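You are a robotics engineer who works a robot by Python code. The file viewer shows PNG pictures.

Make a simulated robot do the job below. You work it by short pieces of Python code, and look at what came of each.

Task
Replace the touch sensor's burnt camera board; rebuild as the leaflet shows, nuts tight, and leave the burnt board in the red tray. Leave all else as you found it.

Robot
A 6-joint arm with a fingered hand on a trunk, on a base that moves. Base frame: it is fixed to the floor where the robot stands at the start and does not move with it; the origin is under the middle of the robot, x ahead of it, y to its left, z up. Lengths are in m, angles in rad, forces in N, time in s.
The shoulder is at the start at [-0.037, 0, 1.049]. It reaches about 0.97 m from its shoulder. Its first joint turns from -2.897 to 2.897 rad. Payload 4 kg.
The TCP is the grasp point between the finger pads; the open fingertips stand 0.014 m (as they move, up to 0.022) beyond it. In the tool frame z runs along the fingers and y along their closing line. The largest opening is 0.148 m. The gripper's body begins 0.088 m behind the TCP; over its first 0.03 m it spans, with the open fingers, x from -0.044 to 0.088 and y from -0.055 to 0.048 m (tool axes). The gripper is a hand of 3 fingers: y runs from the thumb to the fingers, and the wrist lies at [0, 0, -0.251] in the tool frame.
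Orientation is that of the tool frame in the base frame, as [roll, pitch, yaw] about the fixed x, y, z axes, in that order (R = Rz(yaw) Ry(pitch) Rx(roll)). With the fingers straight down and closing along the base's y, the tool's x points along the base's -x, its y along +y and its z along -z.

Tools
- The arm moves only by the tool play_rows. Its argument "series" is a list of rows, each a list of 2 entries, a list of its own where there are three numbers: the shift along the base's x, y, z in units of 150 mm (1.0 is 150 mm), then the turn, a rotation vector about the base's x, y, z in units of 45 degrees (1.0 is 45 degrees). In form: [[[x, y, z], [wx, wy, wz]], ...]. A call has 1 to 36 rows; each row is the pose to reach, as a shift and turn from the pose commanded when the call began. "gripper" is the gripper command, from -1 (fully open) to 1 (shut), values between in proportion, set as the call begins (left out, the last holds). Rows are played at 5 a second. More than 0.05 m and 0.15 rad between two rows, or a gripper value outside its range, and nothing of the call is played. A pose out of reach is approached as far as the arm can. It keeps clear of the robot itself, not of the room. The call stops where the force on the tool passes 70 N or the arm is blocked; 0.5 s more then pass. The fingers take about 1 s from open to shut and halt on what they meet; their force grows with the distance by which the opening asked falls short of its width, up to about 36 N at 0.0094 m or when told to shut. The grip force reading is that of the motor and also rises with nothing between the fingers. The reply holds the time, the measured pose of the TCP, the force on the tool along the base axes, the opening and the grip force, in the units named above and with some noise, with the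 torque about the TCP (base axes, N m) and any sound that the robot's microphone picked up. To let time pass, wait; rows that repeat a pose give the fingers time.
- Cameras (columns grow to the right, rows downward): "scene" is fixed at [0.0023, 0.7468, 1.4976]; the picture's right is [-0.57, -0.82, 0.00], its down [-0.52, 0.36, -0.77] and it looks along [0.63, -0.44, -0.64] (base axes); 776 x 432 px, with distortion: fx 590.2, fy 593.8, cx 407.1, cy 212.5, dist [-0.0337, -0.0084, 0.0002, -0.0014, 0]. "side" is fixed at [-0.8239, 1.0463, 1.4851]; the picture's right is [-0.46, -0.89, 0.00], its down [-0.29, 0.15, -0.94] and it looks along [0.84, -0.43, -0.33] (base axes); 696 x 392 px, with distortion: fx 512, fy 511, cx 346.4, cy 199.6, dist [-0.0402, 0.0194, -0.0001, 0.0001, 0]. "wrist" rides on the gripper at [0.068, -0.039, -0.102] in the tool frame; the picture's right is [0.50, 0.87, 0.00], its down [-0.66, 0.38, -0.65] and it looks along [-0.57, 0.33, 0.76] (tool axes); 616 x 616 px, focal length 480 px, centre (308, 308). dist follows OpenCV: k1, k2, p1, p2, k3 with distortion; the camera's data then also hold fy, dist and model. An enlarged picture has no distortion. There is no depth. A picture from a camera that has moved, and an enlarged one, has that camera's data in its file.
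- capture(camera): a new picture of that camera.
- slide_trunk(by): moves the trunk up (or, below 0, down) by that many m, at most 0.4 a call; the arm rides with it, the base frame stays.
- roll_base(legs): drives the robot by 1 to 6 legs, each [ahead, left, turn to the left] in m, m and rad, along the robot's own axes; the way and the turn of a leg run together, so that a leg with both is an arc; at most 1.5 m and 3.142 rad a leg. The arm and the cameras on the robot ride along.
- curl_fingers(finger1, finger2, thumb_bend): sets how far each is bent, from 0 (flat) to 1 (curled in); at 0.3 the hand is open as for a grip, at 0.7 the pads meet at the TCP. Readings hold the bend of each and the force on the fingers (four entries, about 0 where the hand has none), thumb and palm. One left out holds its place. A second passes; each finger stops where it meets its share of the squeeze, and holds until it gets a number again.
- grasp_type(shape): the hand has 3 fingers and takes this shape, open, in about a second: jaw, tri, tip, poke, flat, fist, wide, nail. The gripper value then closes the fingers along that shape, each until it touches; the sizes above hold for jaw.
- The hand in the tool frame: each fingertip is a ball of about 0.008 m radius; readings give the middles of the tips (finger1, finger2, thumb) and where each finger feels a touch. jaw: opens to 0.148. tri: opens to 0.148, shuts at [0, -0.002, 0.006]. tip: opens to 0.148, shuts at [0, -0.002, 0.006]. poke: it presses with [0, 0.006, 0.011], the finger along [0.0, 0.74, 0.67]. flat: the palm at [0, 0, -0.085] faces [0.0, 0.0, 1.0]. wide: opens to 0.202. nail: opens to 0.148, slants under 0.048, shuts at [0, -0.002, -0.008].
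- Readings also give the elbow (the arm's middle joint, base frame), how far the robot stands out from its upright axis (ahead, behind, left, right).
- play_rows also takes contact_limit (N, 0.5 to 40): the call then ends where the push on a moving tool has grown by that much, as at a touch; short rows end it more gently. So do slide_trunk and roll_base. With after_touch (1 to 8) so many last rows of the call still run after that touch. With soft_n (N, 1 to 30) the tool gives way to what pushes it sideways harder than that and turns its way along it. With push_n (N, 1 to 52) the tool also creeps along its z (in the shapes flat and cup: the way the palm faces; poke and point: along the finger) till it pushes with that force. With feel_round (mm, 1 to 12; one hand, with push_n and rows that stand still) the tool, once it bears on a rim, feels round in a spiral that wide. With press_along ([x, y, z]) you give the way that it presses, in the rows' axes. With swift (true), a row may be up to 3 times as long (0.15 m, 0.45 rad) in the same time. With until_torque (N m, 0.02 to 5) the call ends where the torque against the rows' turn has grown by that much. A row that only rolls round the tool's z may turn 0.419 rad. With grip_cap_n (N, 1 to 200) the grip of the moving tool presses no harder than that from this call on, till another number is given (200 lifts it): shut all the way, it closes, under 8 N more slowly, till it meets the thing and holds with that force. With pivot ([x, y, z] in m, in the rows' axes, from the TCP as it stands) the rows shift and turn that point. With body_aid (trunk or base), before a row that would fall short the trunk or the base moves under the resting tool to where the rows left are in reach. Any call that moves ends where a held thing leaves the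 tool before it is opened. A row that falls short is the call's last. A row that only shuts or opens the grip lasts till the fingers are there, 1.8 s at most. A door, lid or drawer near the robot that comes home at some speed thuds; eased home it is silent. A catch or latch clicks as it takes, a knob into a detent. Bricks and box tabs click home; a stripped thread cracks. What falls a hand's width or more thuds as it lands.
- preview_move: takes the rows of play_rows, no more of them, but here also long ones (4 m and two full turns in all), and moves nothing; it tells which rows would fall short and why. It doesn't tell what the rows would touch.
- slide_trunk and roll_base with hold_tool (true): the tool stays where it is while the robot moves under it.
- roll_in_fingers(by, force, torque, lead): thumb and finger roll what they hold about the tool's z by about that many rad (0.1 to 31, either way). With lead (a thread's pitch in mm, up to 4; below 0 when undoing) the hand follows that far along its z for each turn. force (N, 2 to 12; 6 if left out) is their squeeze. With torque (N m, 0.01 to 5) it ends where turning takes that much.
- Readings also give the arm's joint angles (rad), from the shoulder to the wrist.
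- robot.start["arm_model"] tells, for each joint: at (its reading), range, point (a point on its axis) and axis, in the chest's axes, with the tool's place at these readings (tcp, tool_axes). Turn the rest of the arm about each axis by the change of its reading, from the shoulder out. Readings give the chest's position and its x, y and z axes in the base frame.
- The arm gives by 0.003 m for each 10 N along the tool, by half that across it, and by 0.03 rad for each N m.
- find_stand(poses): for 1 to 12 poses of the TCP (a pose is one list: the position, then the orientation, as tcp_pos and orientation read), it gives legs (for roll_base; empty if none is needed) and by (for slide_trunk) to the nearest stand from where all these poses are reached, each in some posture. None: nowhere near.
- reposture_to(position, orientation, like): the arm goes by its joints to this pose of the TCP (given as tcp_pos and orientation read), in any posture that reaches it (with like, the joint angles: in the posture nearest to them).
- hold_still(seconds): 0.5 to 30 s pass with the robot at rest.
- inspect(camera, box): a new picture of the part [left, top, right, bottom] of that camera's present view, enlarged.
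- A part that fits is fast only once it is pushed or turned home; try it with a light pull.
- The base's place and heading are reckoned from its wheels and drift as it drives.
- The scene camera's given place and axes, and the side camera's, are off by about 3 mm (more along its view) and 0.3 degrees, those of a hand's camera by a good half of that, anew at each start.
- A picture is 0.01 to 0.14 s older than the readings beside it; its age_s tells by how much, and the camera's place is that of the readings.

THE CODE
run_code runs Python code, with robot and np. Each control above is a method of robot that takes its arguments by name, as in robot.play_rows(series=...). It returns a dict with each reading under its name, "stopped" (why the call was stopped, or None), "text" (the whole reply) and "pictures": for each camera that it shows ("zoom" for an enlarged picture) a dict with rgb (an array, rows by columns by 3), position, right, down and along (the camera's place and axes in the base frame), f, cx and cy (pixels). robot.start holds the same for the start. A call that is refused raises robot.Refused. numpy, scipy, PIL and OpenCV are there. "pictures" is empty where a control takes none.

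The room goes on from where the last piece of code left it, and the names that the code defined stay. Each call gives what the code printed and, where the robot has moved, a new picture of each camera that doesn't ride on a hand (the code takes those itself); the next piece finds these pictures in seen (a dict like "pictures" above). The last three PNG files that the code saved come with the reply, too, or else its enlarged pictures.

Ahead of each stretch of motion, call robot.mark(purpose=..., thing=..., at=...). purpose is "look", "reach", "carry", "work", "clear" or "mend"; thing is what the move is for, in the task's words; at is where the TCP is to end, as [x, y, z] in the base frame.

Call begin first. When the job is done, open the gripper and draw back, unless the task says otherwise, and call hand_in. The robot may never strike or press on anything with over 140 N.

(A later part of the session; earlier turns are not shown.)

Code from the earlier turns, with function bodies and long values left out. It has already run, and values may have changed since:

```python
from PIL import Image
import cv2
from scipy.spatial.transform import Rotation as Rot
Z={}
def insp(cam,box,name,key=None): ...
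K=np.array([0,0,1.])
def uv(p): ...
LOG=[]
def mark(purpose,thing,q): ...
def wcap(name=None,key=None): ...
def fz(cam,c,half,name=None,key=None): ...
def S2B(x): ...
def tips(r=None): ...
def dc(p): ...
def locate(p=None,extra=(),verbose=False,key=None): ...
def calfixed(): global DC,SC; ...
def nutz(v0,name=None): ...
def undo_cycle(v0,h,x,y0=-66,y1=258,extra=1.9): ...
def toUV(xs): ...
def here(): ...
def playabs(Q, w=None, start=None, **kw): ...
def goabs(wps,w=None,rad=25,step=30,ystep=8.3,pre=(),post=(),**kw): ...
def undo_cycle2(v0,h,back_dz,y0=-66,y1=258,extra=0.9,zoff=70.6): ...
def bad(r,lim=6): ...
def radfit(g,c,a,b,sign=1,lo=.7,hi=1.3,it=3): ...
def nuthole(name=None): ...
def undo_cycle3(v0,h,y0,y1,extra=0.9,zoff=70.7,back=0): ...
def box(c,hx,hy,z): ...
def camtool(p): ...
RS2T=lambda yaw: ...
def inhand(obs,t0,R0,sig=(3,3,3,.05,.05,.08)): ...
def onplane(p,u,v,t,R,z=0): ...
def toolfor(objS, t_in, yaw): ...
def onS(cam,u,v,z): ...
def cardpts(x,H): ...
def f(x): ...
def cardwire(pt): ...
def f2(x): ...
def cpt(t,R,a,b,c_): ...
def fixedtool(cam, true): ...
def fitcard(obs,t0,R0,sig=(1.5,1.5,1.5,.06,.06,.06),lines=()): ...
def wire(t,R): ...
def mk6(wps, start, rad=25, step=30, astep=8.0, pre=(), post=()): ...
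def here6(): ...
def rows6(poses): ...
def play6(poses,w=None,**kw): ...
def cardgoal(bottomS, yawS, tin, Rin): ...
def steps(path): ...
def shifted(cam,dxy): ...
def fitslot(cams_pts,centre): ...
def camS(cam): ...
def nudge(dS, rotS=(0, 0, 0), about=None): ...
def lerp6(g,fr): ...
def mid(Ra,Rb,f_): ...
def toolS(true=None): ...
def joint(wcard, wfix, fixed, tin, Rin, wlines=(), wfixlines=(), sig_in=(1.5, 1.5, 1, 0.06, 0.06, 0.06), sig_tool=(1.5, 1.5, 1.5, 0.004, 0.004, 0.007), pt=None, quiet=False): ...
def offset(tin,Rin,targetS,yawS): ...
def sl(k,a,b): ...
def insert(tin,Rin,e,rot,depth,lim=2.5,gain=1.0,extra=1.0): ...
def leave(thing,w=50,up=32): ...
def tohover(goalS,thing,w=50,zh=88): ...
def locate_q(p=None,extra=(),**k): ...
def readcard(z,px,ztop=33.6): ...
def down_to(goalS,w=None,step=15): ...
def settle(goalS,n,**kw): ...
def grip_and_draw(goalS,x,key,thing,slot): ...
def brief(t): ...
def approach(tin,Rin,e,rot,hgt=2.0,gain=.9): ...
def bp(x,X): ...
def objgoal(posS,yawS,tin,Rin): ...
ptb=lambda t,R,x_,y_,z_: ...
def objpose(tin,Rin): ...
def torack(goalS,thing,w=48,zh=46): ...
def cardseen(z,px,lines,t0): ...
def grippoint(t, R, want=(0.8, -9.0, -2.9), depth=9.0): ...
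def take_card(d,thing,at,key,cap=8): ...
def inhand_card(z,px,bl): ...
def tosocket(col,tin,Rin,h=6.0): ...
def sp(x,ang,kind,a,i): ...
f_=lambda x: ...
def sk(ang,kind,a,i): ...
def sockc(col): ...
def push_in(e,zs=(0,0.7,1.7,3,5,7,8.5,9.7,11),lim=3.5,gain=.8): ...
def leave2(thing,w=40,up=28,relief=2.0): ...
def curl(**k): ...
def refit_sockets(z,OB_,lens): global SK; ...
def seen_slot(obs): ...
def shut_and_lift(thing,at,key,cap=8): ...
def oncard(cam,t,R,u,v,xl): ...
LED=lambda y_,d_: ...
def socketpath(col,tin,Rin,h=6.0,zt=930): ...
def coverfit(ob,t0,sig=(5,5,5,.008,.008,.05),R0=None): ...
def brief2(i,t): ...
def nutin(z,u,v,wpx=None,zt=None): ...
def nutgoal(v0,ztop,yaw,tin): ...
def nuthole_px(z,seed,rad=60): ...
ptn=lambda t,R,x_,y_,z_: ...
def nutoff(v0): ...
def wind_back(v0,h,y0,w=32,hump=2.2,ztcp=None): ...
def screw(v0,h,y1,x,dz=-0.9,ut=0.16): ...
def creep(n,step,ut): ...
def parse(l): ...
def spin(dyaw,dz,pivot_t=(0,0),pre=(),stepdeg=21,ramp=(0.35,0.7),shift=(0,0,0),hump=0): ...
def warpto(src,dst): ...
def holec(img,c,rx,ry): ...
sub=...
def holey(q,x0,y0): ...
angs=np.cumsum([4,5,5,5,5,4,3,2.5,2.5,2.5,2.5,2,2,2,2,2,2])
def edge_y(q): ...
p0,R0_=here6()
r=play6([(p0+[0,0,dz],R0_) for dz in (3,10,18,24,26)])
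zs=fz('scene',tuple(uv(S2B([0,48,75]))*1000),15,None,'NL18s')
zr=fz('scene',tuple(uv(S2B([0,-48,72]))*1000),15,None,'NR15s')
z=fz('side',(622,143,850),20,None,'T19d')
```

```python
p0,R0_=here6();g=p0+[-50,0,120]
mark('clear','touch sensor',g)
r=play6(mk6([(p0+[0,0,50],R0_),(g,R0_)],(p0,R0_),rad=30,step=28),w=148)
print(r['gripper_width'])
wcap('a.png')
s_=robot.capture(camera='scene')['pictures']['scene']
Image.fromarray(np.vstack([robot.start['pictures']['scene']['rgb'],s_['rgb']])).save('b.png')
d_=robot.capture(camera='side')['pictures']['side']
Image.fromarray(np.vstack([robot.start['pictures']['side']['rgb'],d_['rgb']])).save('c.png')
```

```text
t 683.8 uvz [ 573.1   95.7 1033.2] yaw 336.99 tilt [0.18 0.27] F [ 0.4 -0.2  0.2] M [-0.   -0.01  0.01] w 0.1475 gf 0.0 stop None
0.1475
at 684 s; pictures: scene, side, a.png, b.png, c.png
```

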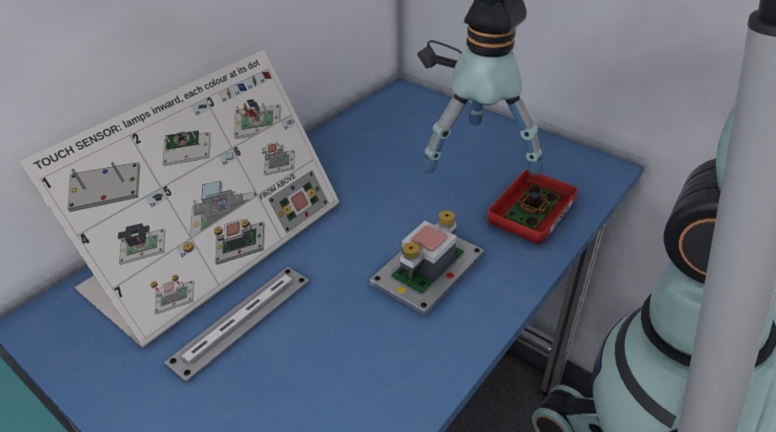

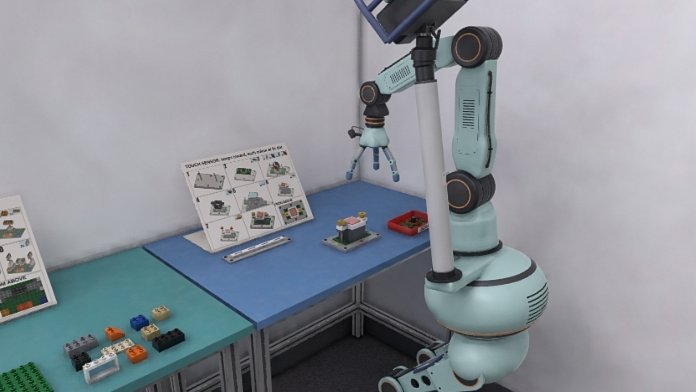

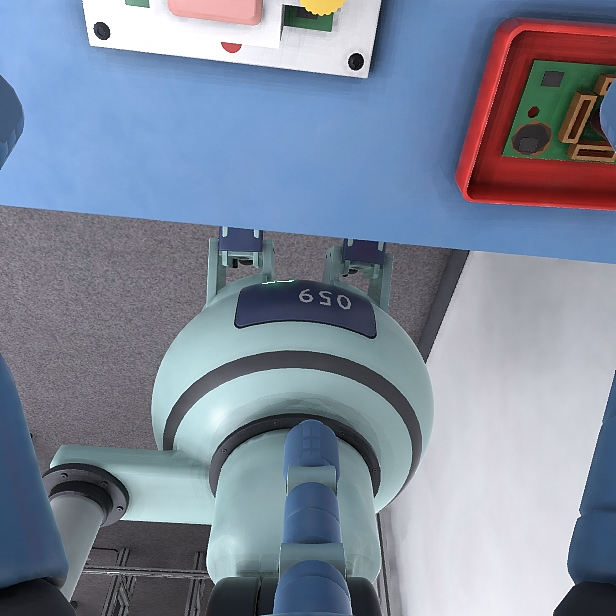

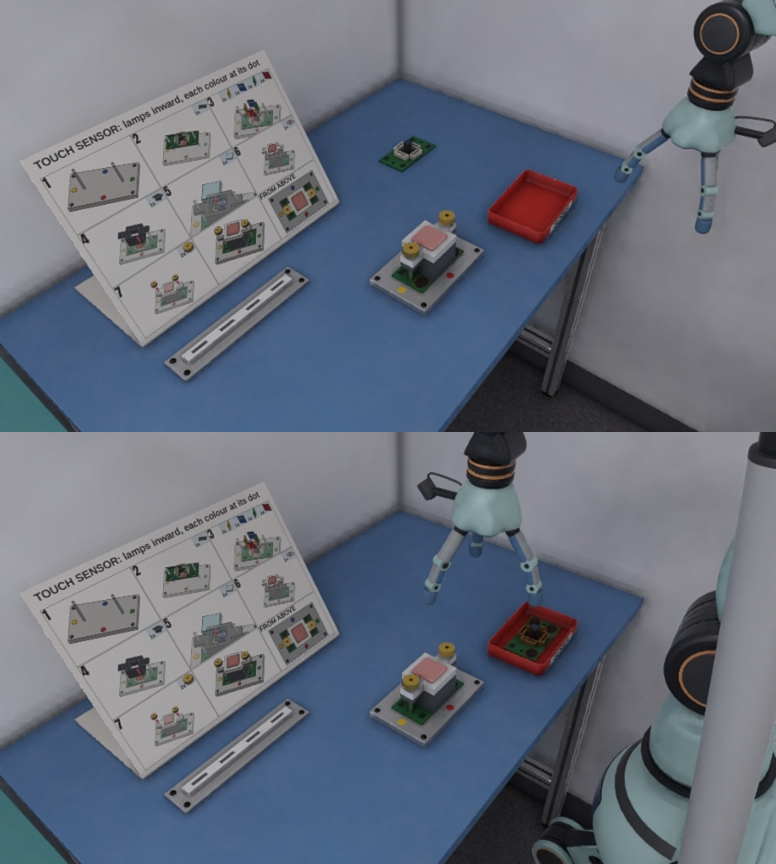

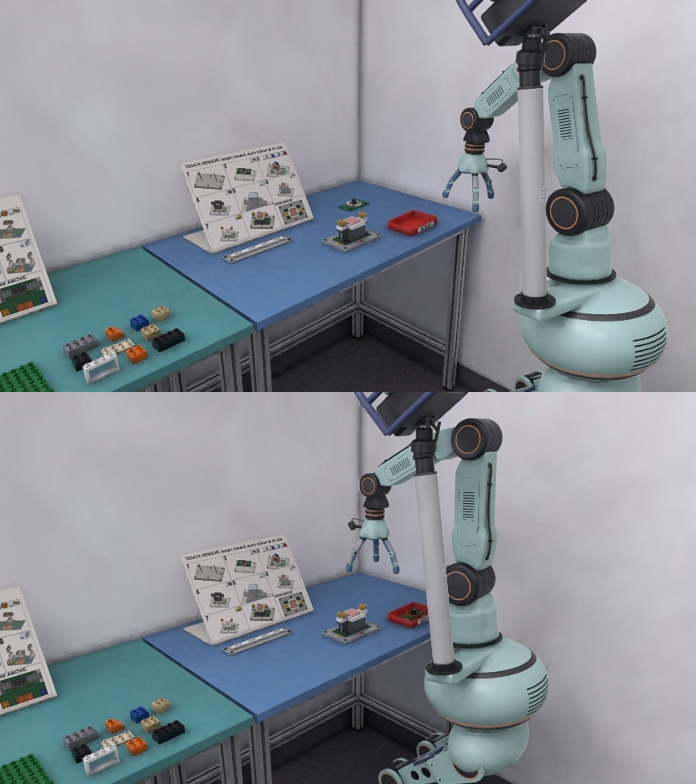

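```python
insp('scene',[350,150,600,320],'a.png');insp('scene',[20,45,345,350],'b.png')
mx=0
for i,l in enumerate(LOG):
    d=parse(l)
    if 'contact_force' in d:
        f_=np.linalg.norm(d['contact_force'])
        if f_>20: print(i,d['t'],'force',round(f_,1),d.get('finger forces'))
    for ln in l.split('\n'):
        if any(w_ in ln.lower() for w_ in ('sound','crack','thud','click','heard','microphone')): print(i,d.get('t'),ln)
```

```text
24 110.2 force 26.8 [5.6, 13.3, 0.0, 0.0, 12.2, 0.0]
229 675.8 force 40.1 [0.1, 21.2, 0.1, 0.1, 59.4, 0.0]
at 684 s; pictures: a.png, b.png
```

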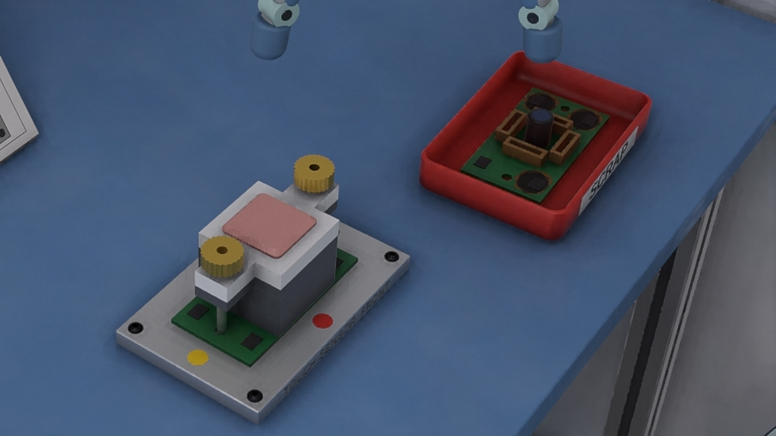

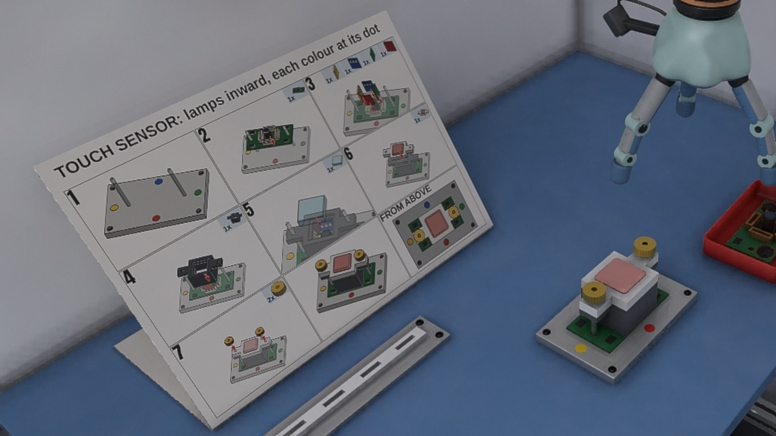

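Request:
hand_in()

```text
Handed in.
```

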